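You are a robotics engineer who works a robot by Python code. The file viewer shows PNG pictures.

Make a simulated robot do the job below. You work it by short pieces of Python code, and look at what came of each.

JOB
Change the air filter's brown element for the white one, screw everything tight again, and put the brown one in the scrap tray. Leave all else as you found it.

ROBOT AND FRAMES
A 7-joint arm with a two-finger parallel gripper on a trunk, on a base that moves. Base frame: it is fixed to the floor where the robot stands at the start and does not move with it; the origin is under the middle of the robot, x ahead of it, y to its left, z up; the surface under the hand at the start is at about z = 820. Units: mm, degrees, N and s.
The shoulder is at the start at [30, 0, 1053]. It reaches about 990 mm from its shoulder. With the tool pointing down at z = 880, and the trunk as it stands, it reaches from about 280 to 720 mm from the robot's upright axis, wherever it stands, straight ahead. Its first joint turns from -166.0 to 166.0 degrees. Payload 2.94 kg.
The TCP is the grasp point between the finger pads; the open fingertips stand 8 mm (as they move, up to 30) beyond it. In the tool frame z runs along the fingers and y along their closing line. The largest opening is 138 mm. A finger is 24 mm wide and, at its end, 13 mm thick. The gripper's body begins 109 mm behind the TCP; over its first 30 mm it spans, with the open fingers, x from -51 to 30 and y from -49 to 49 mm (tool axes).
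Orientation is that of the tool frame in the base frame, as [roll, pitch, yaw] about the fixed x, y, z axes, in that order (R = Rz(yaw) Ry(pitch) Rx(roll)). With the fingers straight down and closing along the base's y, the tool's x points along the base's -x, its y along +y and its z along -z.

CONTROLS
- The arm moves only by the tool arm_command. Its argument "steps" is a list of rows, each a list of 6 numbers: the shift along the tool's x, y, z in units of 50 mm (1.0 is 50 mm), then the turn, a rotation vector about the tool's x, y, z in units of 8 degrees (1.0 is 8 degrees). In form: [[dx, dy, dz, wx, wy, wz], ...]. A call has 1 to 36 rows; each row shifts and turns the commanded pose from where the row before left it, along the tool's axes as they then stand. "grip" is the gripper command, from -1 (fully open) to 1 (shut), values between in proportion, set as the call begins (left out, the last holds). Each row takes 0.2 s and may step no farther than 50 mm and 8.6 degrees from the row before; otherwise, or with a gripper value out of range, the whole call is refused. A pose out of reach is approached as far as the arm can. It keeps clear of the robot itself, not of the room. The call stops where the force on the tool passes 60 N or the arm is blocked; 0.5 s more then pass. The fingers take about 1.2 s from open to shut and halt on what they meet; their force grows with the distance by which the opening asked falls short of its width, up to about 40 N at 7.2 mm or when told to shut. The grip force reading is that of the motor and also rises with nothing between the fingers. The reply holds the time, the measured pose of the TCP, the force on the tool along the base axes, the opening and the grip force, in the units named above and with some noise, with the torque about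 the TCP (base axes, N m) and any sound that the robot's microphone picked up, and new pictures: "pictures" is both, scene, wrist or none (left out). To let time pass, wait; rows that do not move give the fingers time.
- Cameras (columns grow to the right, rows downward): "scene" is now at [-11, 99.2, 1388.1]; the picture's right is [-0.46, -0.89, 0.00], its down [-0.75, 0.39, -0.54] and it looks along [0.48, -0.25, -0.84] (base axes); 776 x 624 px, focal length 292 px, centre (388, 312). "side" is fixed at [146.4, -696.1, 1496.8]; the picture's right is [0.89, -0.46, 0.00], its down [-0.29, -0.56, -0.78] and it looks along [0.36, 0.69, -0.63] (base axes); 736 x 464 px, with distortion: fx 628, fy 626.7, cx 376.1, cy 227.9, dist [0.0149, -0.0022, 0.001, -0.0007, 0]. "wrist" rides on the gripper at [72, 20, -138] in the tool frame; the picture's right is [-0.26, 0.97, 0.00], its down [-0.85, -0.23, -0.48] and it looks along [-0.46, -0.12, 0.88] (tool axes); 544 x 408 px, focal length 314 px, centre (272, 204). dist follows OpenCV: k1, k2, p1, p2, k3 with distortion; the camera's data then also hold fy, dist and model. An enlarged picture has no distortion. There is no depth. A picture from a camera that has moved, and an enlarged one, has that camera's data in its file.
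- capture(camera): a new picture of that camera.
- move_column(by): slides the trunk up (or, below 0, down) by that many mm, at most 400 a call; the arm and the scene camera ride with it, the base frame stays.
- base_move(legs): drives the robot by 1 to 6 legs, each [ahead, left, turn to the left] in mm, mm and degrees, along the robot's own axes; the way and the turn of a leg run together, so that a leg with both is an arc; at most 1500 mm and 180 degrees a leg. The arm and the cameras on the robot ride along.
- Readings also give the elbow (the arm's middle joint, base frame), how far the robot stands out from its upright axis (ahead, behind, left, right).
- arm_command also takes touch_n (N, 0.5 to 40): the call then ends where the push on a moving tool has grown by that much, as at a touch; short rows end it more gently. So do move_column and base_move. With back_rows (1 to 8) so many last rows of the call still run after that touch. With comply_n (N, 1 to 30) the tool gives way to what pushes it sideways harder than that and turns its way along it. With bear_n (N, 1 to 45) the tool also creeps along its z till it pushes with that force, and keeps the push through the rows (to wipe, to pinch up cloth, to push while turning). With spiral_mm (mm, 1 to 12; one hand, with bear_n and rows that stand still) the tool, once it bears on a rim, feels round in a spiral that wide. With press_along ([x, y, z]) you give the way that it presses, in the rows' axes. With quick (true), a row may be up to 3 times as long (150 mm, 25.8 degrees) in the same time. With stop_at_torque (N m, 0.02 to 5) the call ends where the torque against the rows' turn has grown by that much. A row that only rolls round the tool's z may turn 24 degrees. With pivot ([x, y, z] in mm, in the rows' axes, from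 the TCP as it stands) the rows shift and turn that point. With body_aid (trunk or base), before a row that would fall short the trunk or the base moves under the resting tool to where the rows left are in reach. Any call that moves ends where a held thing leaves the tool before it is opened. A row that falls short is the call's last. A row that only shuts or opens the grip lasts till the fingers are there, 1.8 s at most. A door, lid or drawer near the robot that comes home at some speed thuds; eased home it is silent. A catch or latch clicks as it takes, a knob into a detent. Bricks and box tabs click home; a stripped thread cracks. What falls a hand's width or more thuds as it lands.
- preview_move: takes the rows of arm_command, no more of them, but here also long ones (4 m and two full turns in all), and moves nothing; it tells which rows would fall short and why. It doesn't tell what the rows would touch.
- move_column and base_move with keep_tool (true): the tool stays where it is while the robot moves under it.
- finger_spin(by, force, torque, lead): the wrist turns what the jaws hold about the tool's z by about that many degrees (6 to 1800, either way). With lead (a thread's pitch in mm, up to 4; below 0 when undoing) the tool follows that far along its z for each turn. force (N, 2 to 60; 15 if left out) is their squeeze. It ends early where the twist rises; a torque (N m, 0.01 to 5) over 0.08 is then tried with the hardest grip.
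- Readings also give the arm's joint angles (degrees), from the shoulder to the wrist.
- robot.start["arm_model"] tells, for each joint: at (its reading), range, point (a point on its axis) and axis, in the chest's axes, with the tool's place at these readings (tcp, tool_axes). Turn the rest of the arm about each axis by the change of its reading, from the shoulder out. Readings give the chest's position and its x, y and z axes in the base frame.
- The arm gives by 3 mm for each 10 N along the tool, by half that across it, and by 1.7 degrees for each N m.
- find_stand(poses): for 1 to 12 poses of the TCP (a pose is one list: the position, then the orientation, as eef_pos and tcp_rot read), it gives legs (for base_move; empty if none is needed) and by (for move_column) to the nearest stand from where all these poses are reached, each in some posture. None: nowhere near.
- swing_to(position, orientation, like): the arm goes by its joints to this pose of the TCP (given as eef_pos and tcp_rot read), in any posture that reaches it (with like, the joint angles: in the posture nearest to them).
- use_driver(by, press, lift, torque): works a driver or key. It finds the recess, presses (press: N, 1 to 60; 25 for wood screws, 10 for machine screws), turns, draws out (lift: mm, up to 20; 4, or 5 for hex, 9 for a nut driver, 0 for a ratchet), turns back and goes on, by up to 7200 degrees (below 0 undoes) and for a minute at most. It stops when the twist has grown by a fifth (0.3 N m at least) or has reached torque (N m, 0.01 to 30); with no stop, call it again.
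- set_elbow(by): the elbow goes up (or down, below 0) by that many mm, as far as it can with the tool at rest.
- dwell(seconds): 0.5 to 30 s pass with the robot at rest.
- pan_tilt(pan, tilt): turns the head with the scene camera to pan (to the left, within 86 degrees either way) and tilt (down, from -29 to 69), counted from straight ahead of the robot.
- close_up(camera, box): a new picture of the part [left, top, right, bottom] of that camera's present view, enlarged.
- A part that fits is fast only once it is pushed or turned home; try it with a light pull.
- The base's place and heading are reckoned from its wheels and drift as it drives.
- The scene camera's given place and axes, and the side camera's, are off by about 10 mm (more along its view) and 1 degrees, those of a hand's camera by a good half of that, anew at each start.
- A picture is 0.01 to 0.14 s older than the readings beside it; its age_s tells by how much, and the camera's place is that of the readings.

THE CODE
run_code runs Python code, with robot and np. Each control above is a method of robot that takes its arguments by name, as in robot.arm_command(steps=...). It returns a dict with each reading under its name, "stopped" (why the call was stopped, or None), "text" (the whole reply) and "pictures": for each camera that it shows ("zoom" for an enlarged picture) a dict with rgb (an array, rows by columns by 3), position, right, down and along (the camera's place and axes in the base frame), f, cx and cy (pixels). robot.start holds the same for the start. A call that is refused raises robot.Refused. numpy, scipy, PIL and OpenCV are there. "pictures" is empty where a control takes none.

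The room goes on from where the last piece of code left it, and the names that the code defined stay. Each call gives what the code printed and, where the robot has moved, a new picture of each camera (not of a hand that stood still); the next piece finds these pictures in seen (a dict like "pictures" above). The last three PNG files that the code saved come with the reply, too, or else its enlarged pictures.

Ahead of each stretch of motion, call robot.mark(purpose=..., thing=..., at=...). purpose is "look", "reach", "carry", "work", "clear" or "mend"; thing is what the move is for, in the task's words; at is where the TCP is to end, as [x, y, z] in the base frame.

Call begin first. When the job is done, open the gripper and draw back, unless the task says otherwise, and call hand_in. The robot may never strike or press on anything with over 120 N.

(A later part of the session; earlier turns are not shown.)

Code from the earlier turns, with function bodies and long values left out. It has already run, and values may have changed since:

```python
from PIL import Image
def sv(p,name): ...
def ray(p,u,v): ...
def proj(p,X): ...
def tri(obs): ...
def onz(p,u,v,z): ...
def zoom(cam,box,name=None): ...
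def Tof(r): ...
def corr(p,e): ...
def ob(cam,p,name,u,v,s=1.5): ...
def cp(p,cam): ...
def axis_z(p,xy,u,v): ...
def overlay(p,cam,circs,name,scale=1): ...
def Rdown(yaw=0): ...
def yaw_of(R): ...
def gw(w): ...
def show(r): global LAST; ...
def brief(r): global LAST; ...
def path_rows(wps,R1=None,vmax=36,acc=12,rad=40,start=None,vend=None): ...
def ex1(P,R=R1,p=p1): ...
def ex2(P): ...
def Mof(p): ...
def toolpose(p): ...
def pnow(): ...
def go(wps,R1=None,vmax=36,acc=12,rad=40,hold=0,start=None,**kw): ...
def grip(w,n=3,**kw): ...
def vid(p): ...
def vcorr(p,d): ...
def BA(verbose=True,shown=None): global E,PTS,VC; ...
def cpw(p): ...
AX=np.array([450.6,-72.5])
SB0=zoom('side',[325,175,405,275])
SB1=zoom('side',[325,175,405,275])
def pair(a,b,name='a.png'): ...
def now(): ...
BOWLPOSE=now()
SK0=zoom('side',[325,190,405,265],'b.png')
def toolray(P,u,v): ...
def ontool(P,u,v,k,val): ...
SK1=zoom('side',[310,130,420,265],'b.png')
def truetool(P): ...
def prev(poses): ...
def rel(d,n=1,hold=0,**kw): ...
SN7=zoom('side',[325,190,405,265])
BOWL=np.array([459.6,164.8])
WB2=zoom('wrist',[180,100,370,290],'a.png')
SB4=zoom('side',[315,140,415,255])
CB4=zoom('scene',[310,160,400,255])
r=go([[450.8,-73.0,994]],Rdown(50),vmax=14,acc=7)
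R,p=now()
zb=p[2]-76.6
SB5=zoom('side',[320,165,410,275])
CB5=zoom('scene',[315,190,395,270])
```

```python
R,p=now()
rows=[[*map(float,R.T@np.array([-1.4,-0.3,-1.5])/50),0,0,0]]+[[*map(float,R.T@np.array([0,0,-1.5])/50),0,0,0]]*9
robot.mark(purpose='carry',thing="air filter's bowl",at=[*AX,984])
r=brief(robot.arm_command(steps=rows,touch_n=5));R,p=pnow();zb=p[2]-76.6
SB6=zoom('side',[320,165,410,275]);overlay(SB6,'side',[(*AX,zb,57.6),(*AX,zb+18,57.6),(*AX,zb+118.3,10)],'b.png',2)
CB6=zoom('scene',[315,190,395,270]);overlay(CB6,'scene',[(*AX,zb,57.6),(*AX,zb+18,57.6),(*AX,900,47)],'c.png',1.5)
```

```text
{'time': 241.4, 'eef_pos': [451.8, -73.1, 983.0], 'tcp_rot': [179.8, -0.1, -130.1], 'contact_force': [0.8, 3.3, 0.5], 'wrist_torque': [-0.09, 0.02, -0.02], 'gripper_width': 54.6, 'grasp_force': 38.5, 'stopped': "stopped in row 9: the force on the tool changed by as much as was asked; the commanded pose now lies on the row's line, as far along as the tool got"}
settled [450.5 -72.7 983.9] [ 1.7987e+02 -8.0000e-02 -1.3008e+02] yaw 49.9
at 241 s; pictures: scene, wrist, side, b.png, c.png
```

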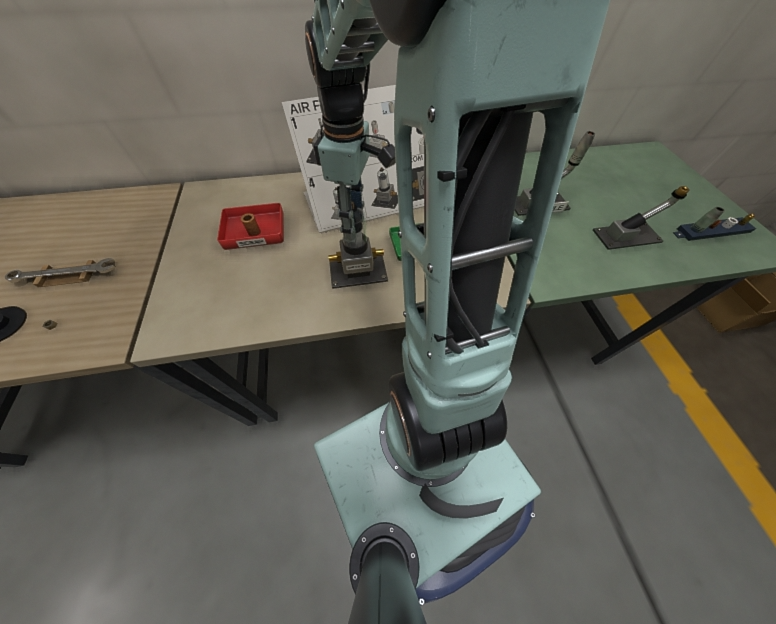

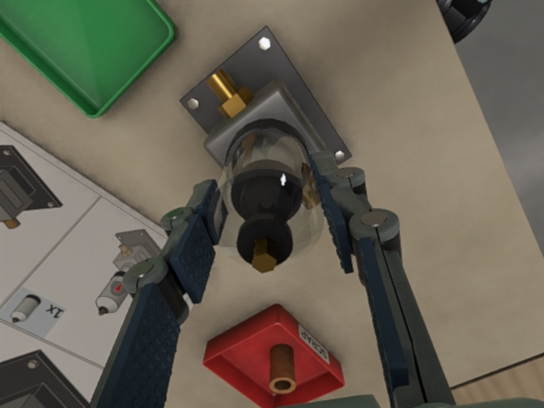

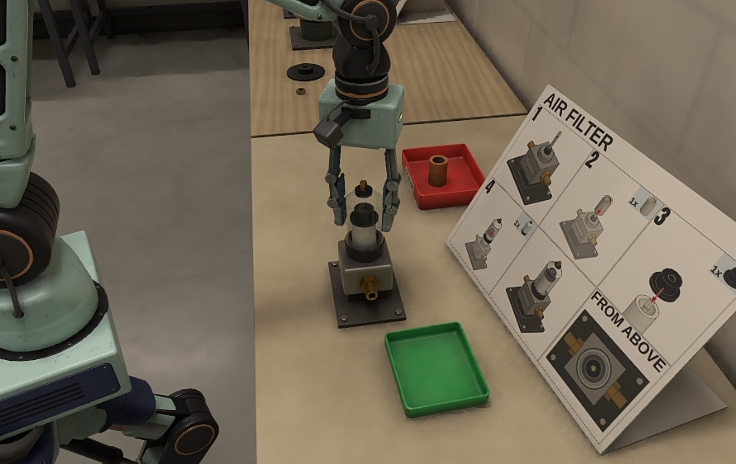

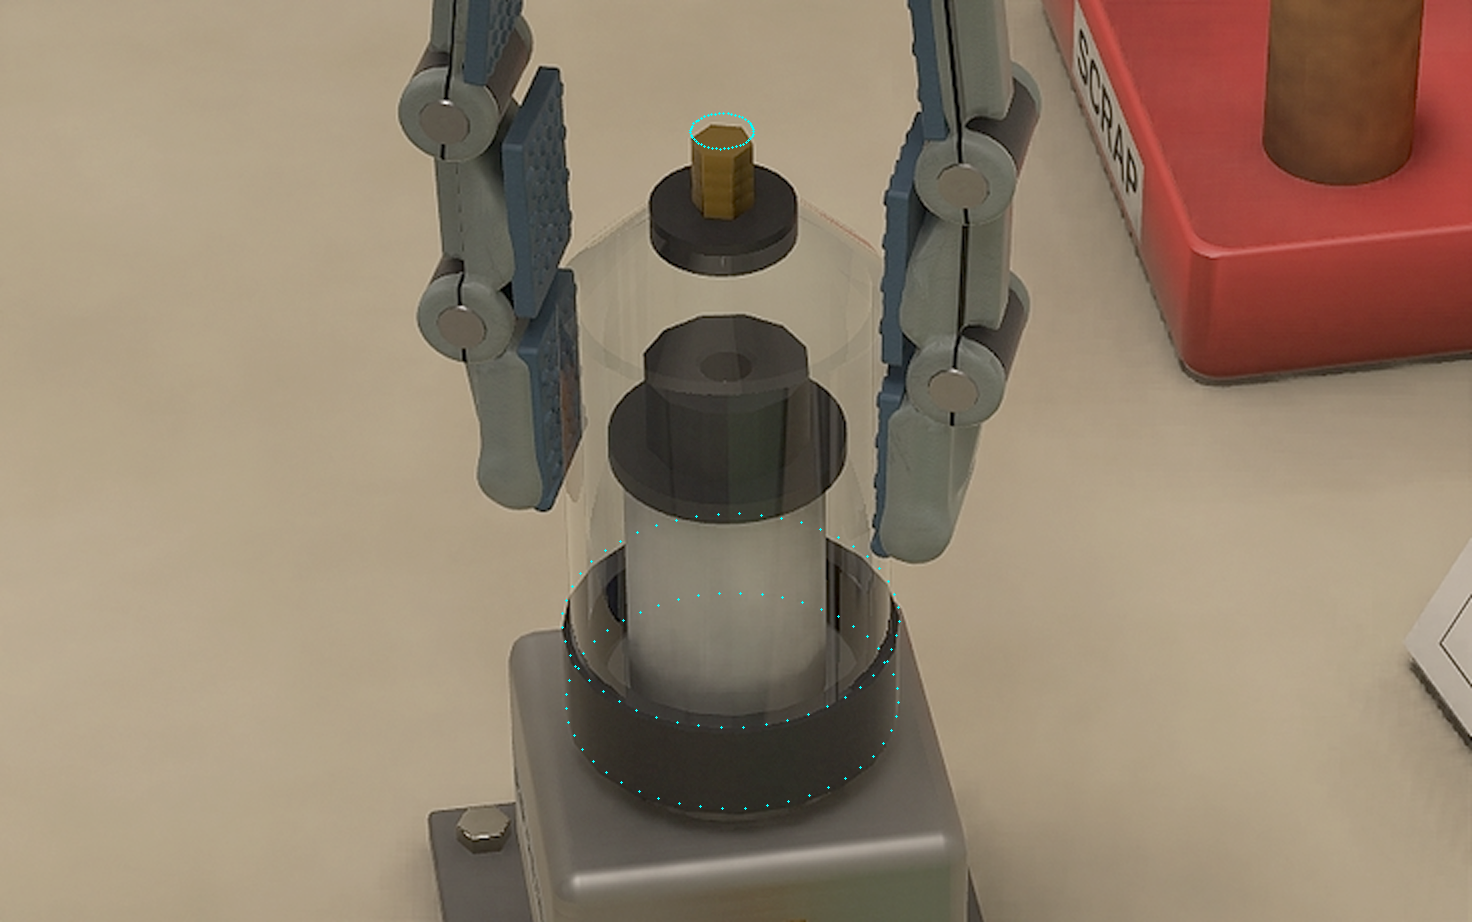

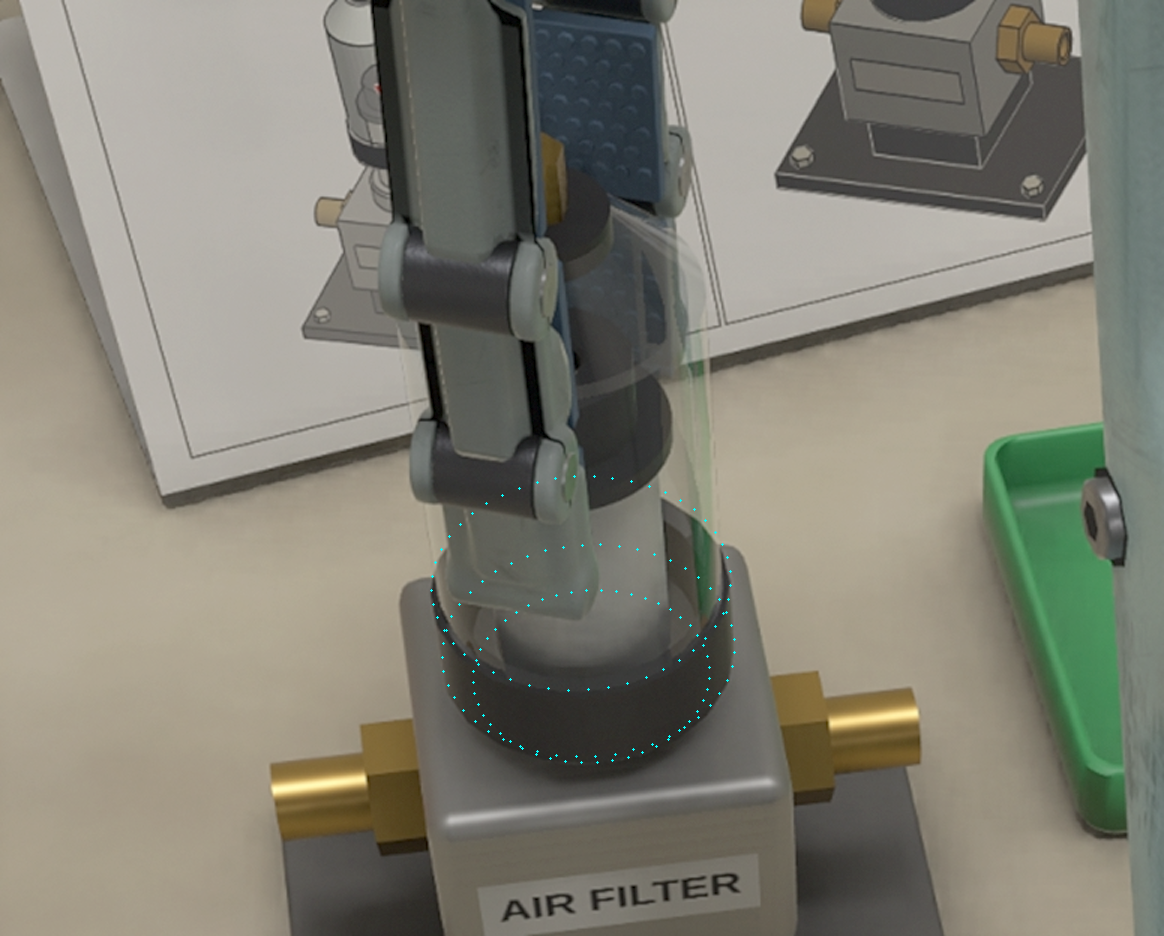

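```python
robot.mark(purpose='work',thing="air filter's bowl",at=[*AX,977])
r=show(robot.finger_spin(by=1800,force=20,torque=1.0,lead=2));pnow()
SB7=zoom('side',[325,175,405,275]);pair(SB0,SB7,'a.png')
CB7=zoom('scene',[315,195,405,295],'c.png')
```

```text
time: 287.8
eef_pos: [450.6, -72.2, 979.0]
tcp_rot: [-179.4, 0.0, 88.2]
contact_force: [-0.6, 0.7, 0.1]
mean force: [0.09, 0.46, 0.06]
wrist_torque: [0.02, 0.0, -0.01]
gripper_width: 68.9
grasp_force: 0.1
joint angles: [-2.7, 12.7, -14.2, 108.0, 3.4, 60.3, 79.0]
elbow: [143.3, -7.4, 1396.1]
trunk travel left (down, up): [-274.0, 180.0]
robot x, y, heading: [4.0, -1.1, 0.2]
stands out: [509.0, 283.0, 283.0, 283.0]
chest position: [-0.2, 0.1, 1053.9]
chest axes: [[1.0, -0.0001, 0.0], [0.0001, 1.0, 0.0], [0.0, 0.0, 1.0]]
head pan, tilt: [-27.4, 57.3]
fingers rolled: 1083.0
strokes: 9
stopped: the twist at the wrist rose to the torque asked for
settled [450.5 -71.5 979.1] [-1.794e+02 -1.000e-02  8.821e+01] yaw -91.8
at 288 s; pictures: scene, wrist, side, a.png, c.png
```

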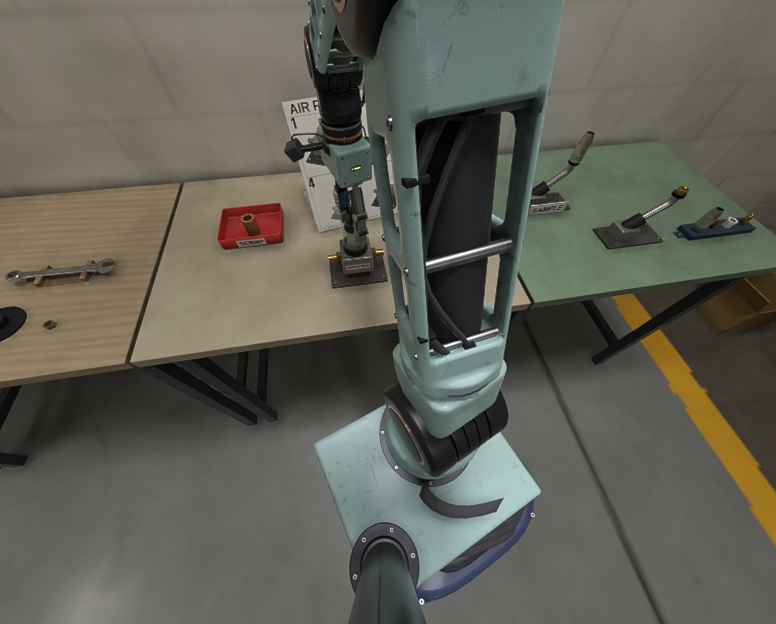

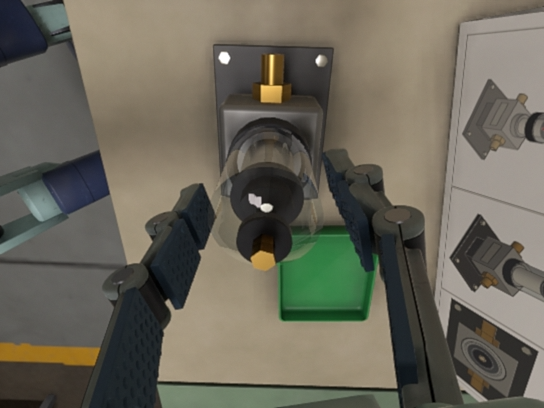

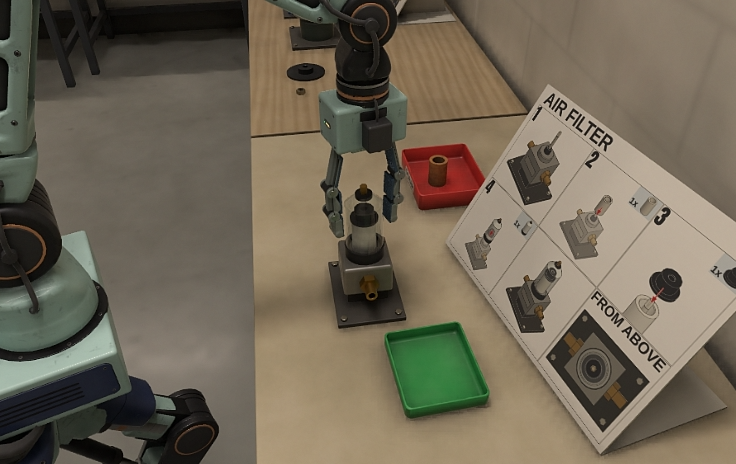

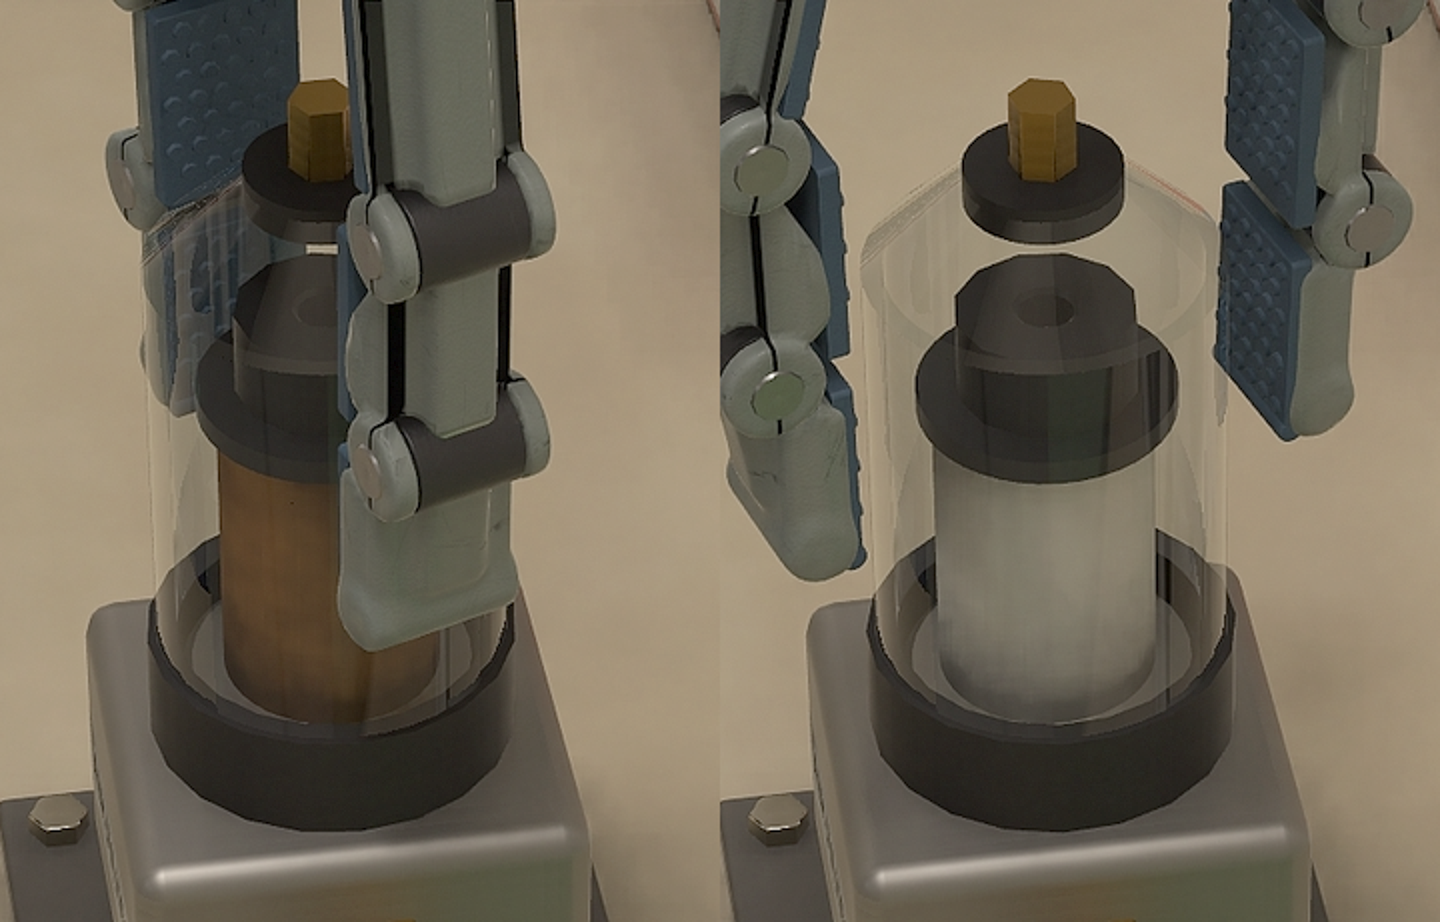

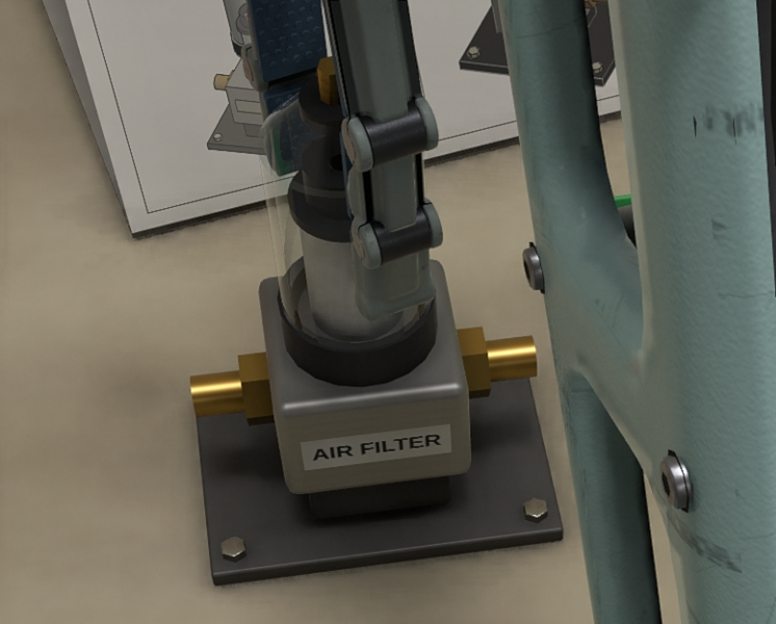

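```python
def edge(P,cols,r0,r1):
    g=P['rgb'].astype(float).mean(2)[r0:r1,cols[0]:cols[1]].mean(1)
    a=g[:3].mean();b=g[-3:].mean()
    return r0+((g-b)/(a-b)).sum()
for P in (SB0,SB1,SB7): print('cap bottom',round(edge(P,(354,367),111,126),2),'ring top',round(edge(P,(355,375),350,372),2),'ring bottom',round(edge(P,(345,385),404,422),2))
for P in (SK0,SN7): print('knob top',round(edge(P,(335,385),66,90),2),'flange',round(edge(P,(345,385),222,238),2))
Image.fromarray(np.vstack([np.hstack([P['rgb'][30:135,315:410] for P in (SB0,SB7)]),np.hstack([P['rgb'][355:425,315:410] for P in (SB0,SB7)])])).resize((1140,1050),Image.BICUBIC).point(lambda v:255*(v/255)**0.7).save('a.png')
```

```text
cap bottom 122.75 ring top 362.45 ring bottom 415.83
cap bottom 117.31 ring top 369.63 ring bottom 414.82
cap bottom 122.73 ring top 361.06 ring bottom 415.91
knob top 77.66 flange 230.87
knob top 77.76 flange 230.49
at 288 s; pictures: a.png
```

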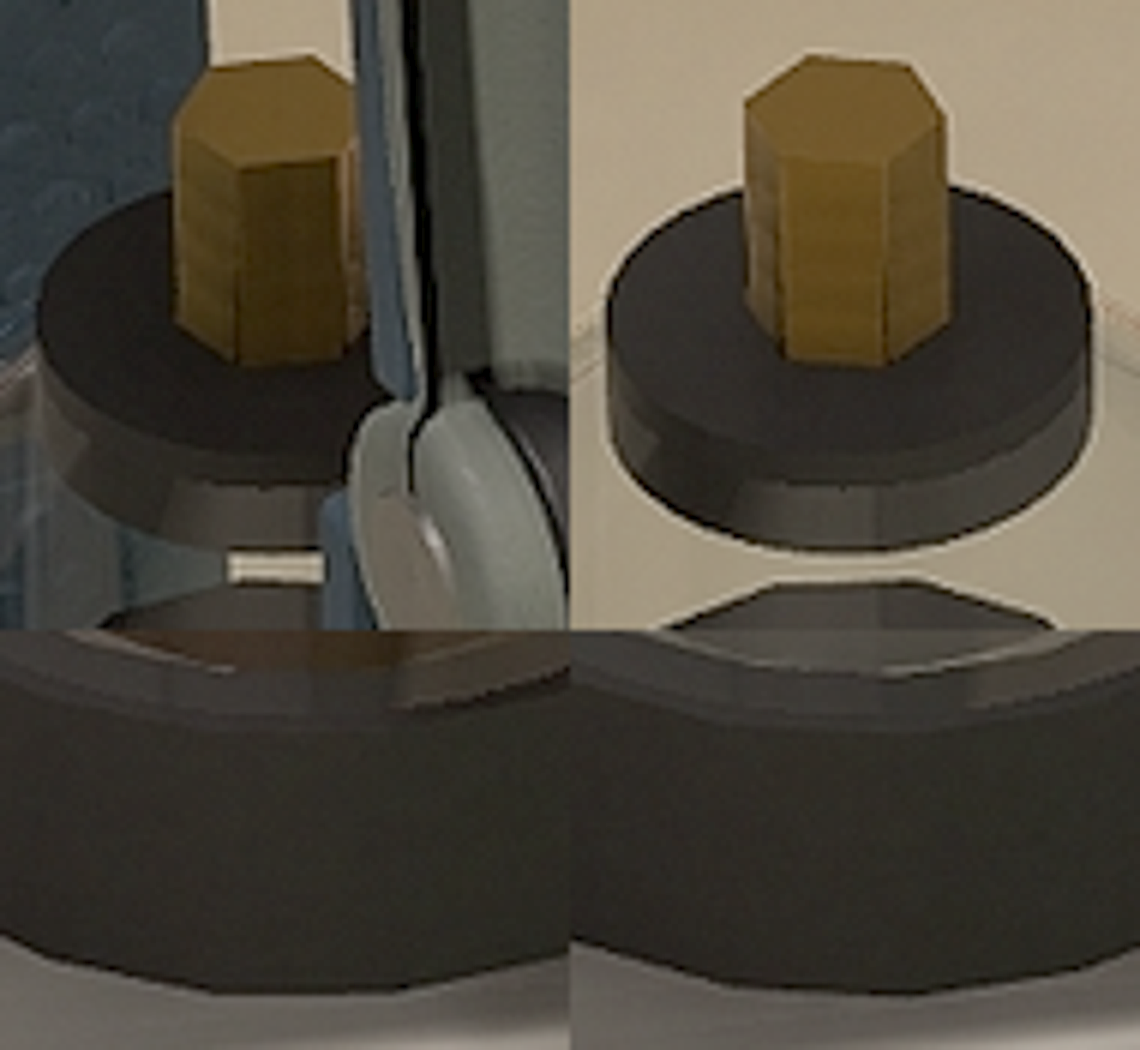

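```python
robot.mark(purpose='clear',thing="air filter",at=[385,-100,1140])
r=go([[*AX,1105],[385,-100,1140]],None,rad=45,grip=-1)
zoom('side',[290,130,520,430],'a.png');
```

```text
{'time': 290.1, 'eef_pos': [387.6, -101.9, 1138.4], 'tcp_rot': [-179.6, -0.1, 88.2], 'contact_force': [0.6, -0.3, 0.0], 'wrist_torque': [0.01, 0.05, -0.01], 'gripper_width': 137.9, 'grasp_force': 0.0, 'stopped': None}
settled [ 386.9 -100.8 1139.2] [-1.796e+02 -7.000e-02  8.821e+01] yaw -91.8
at 290 s; pictures: scene, wrist, side, a.png
```

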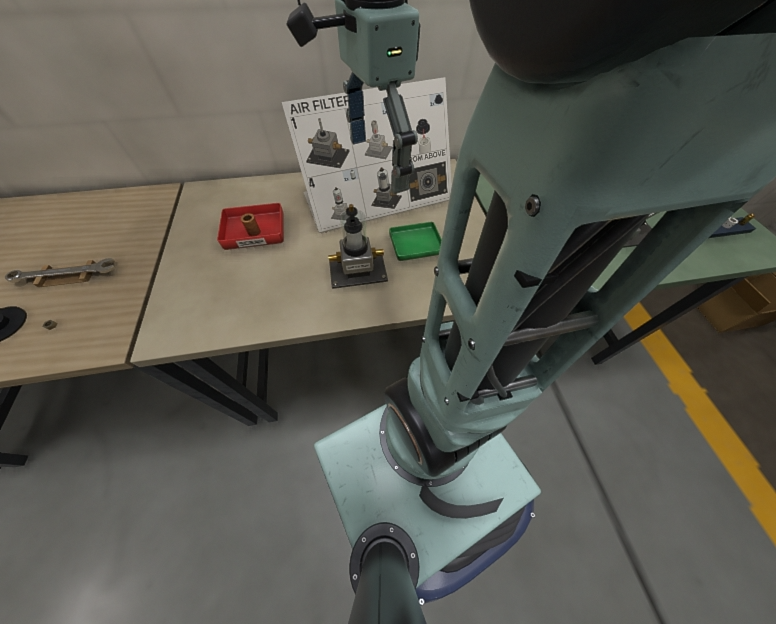

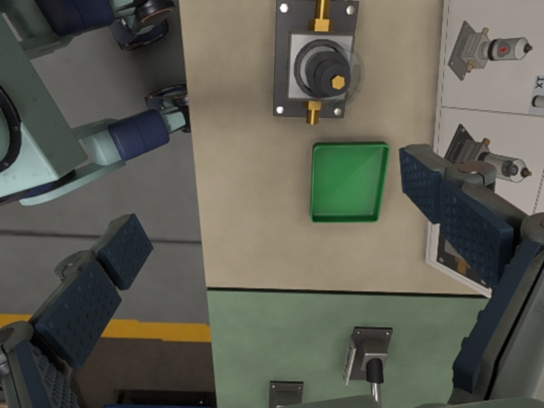

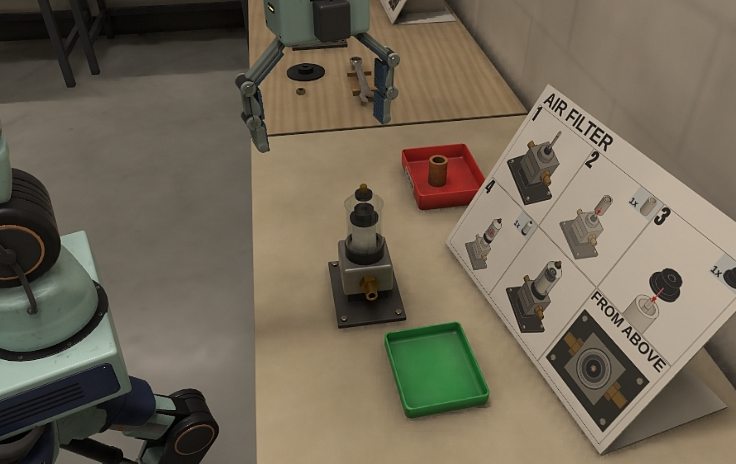

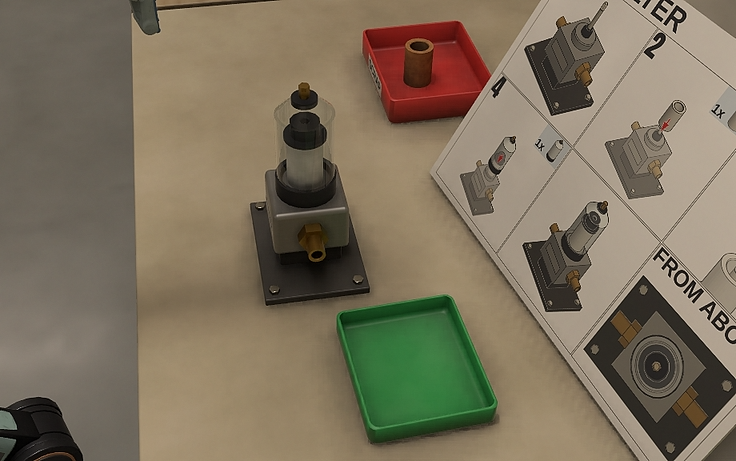

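Request:
hand_in()

```text
Handed in.
```

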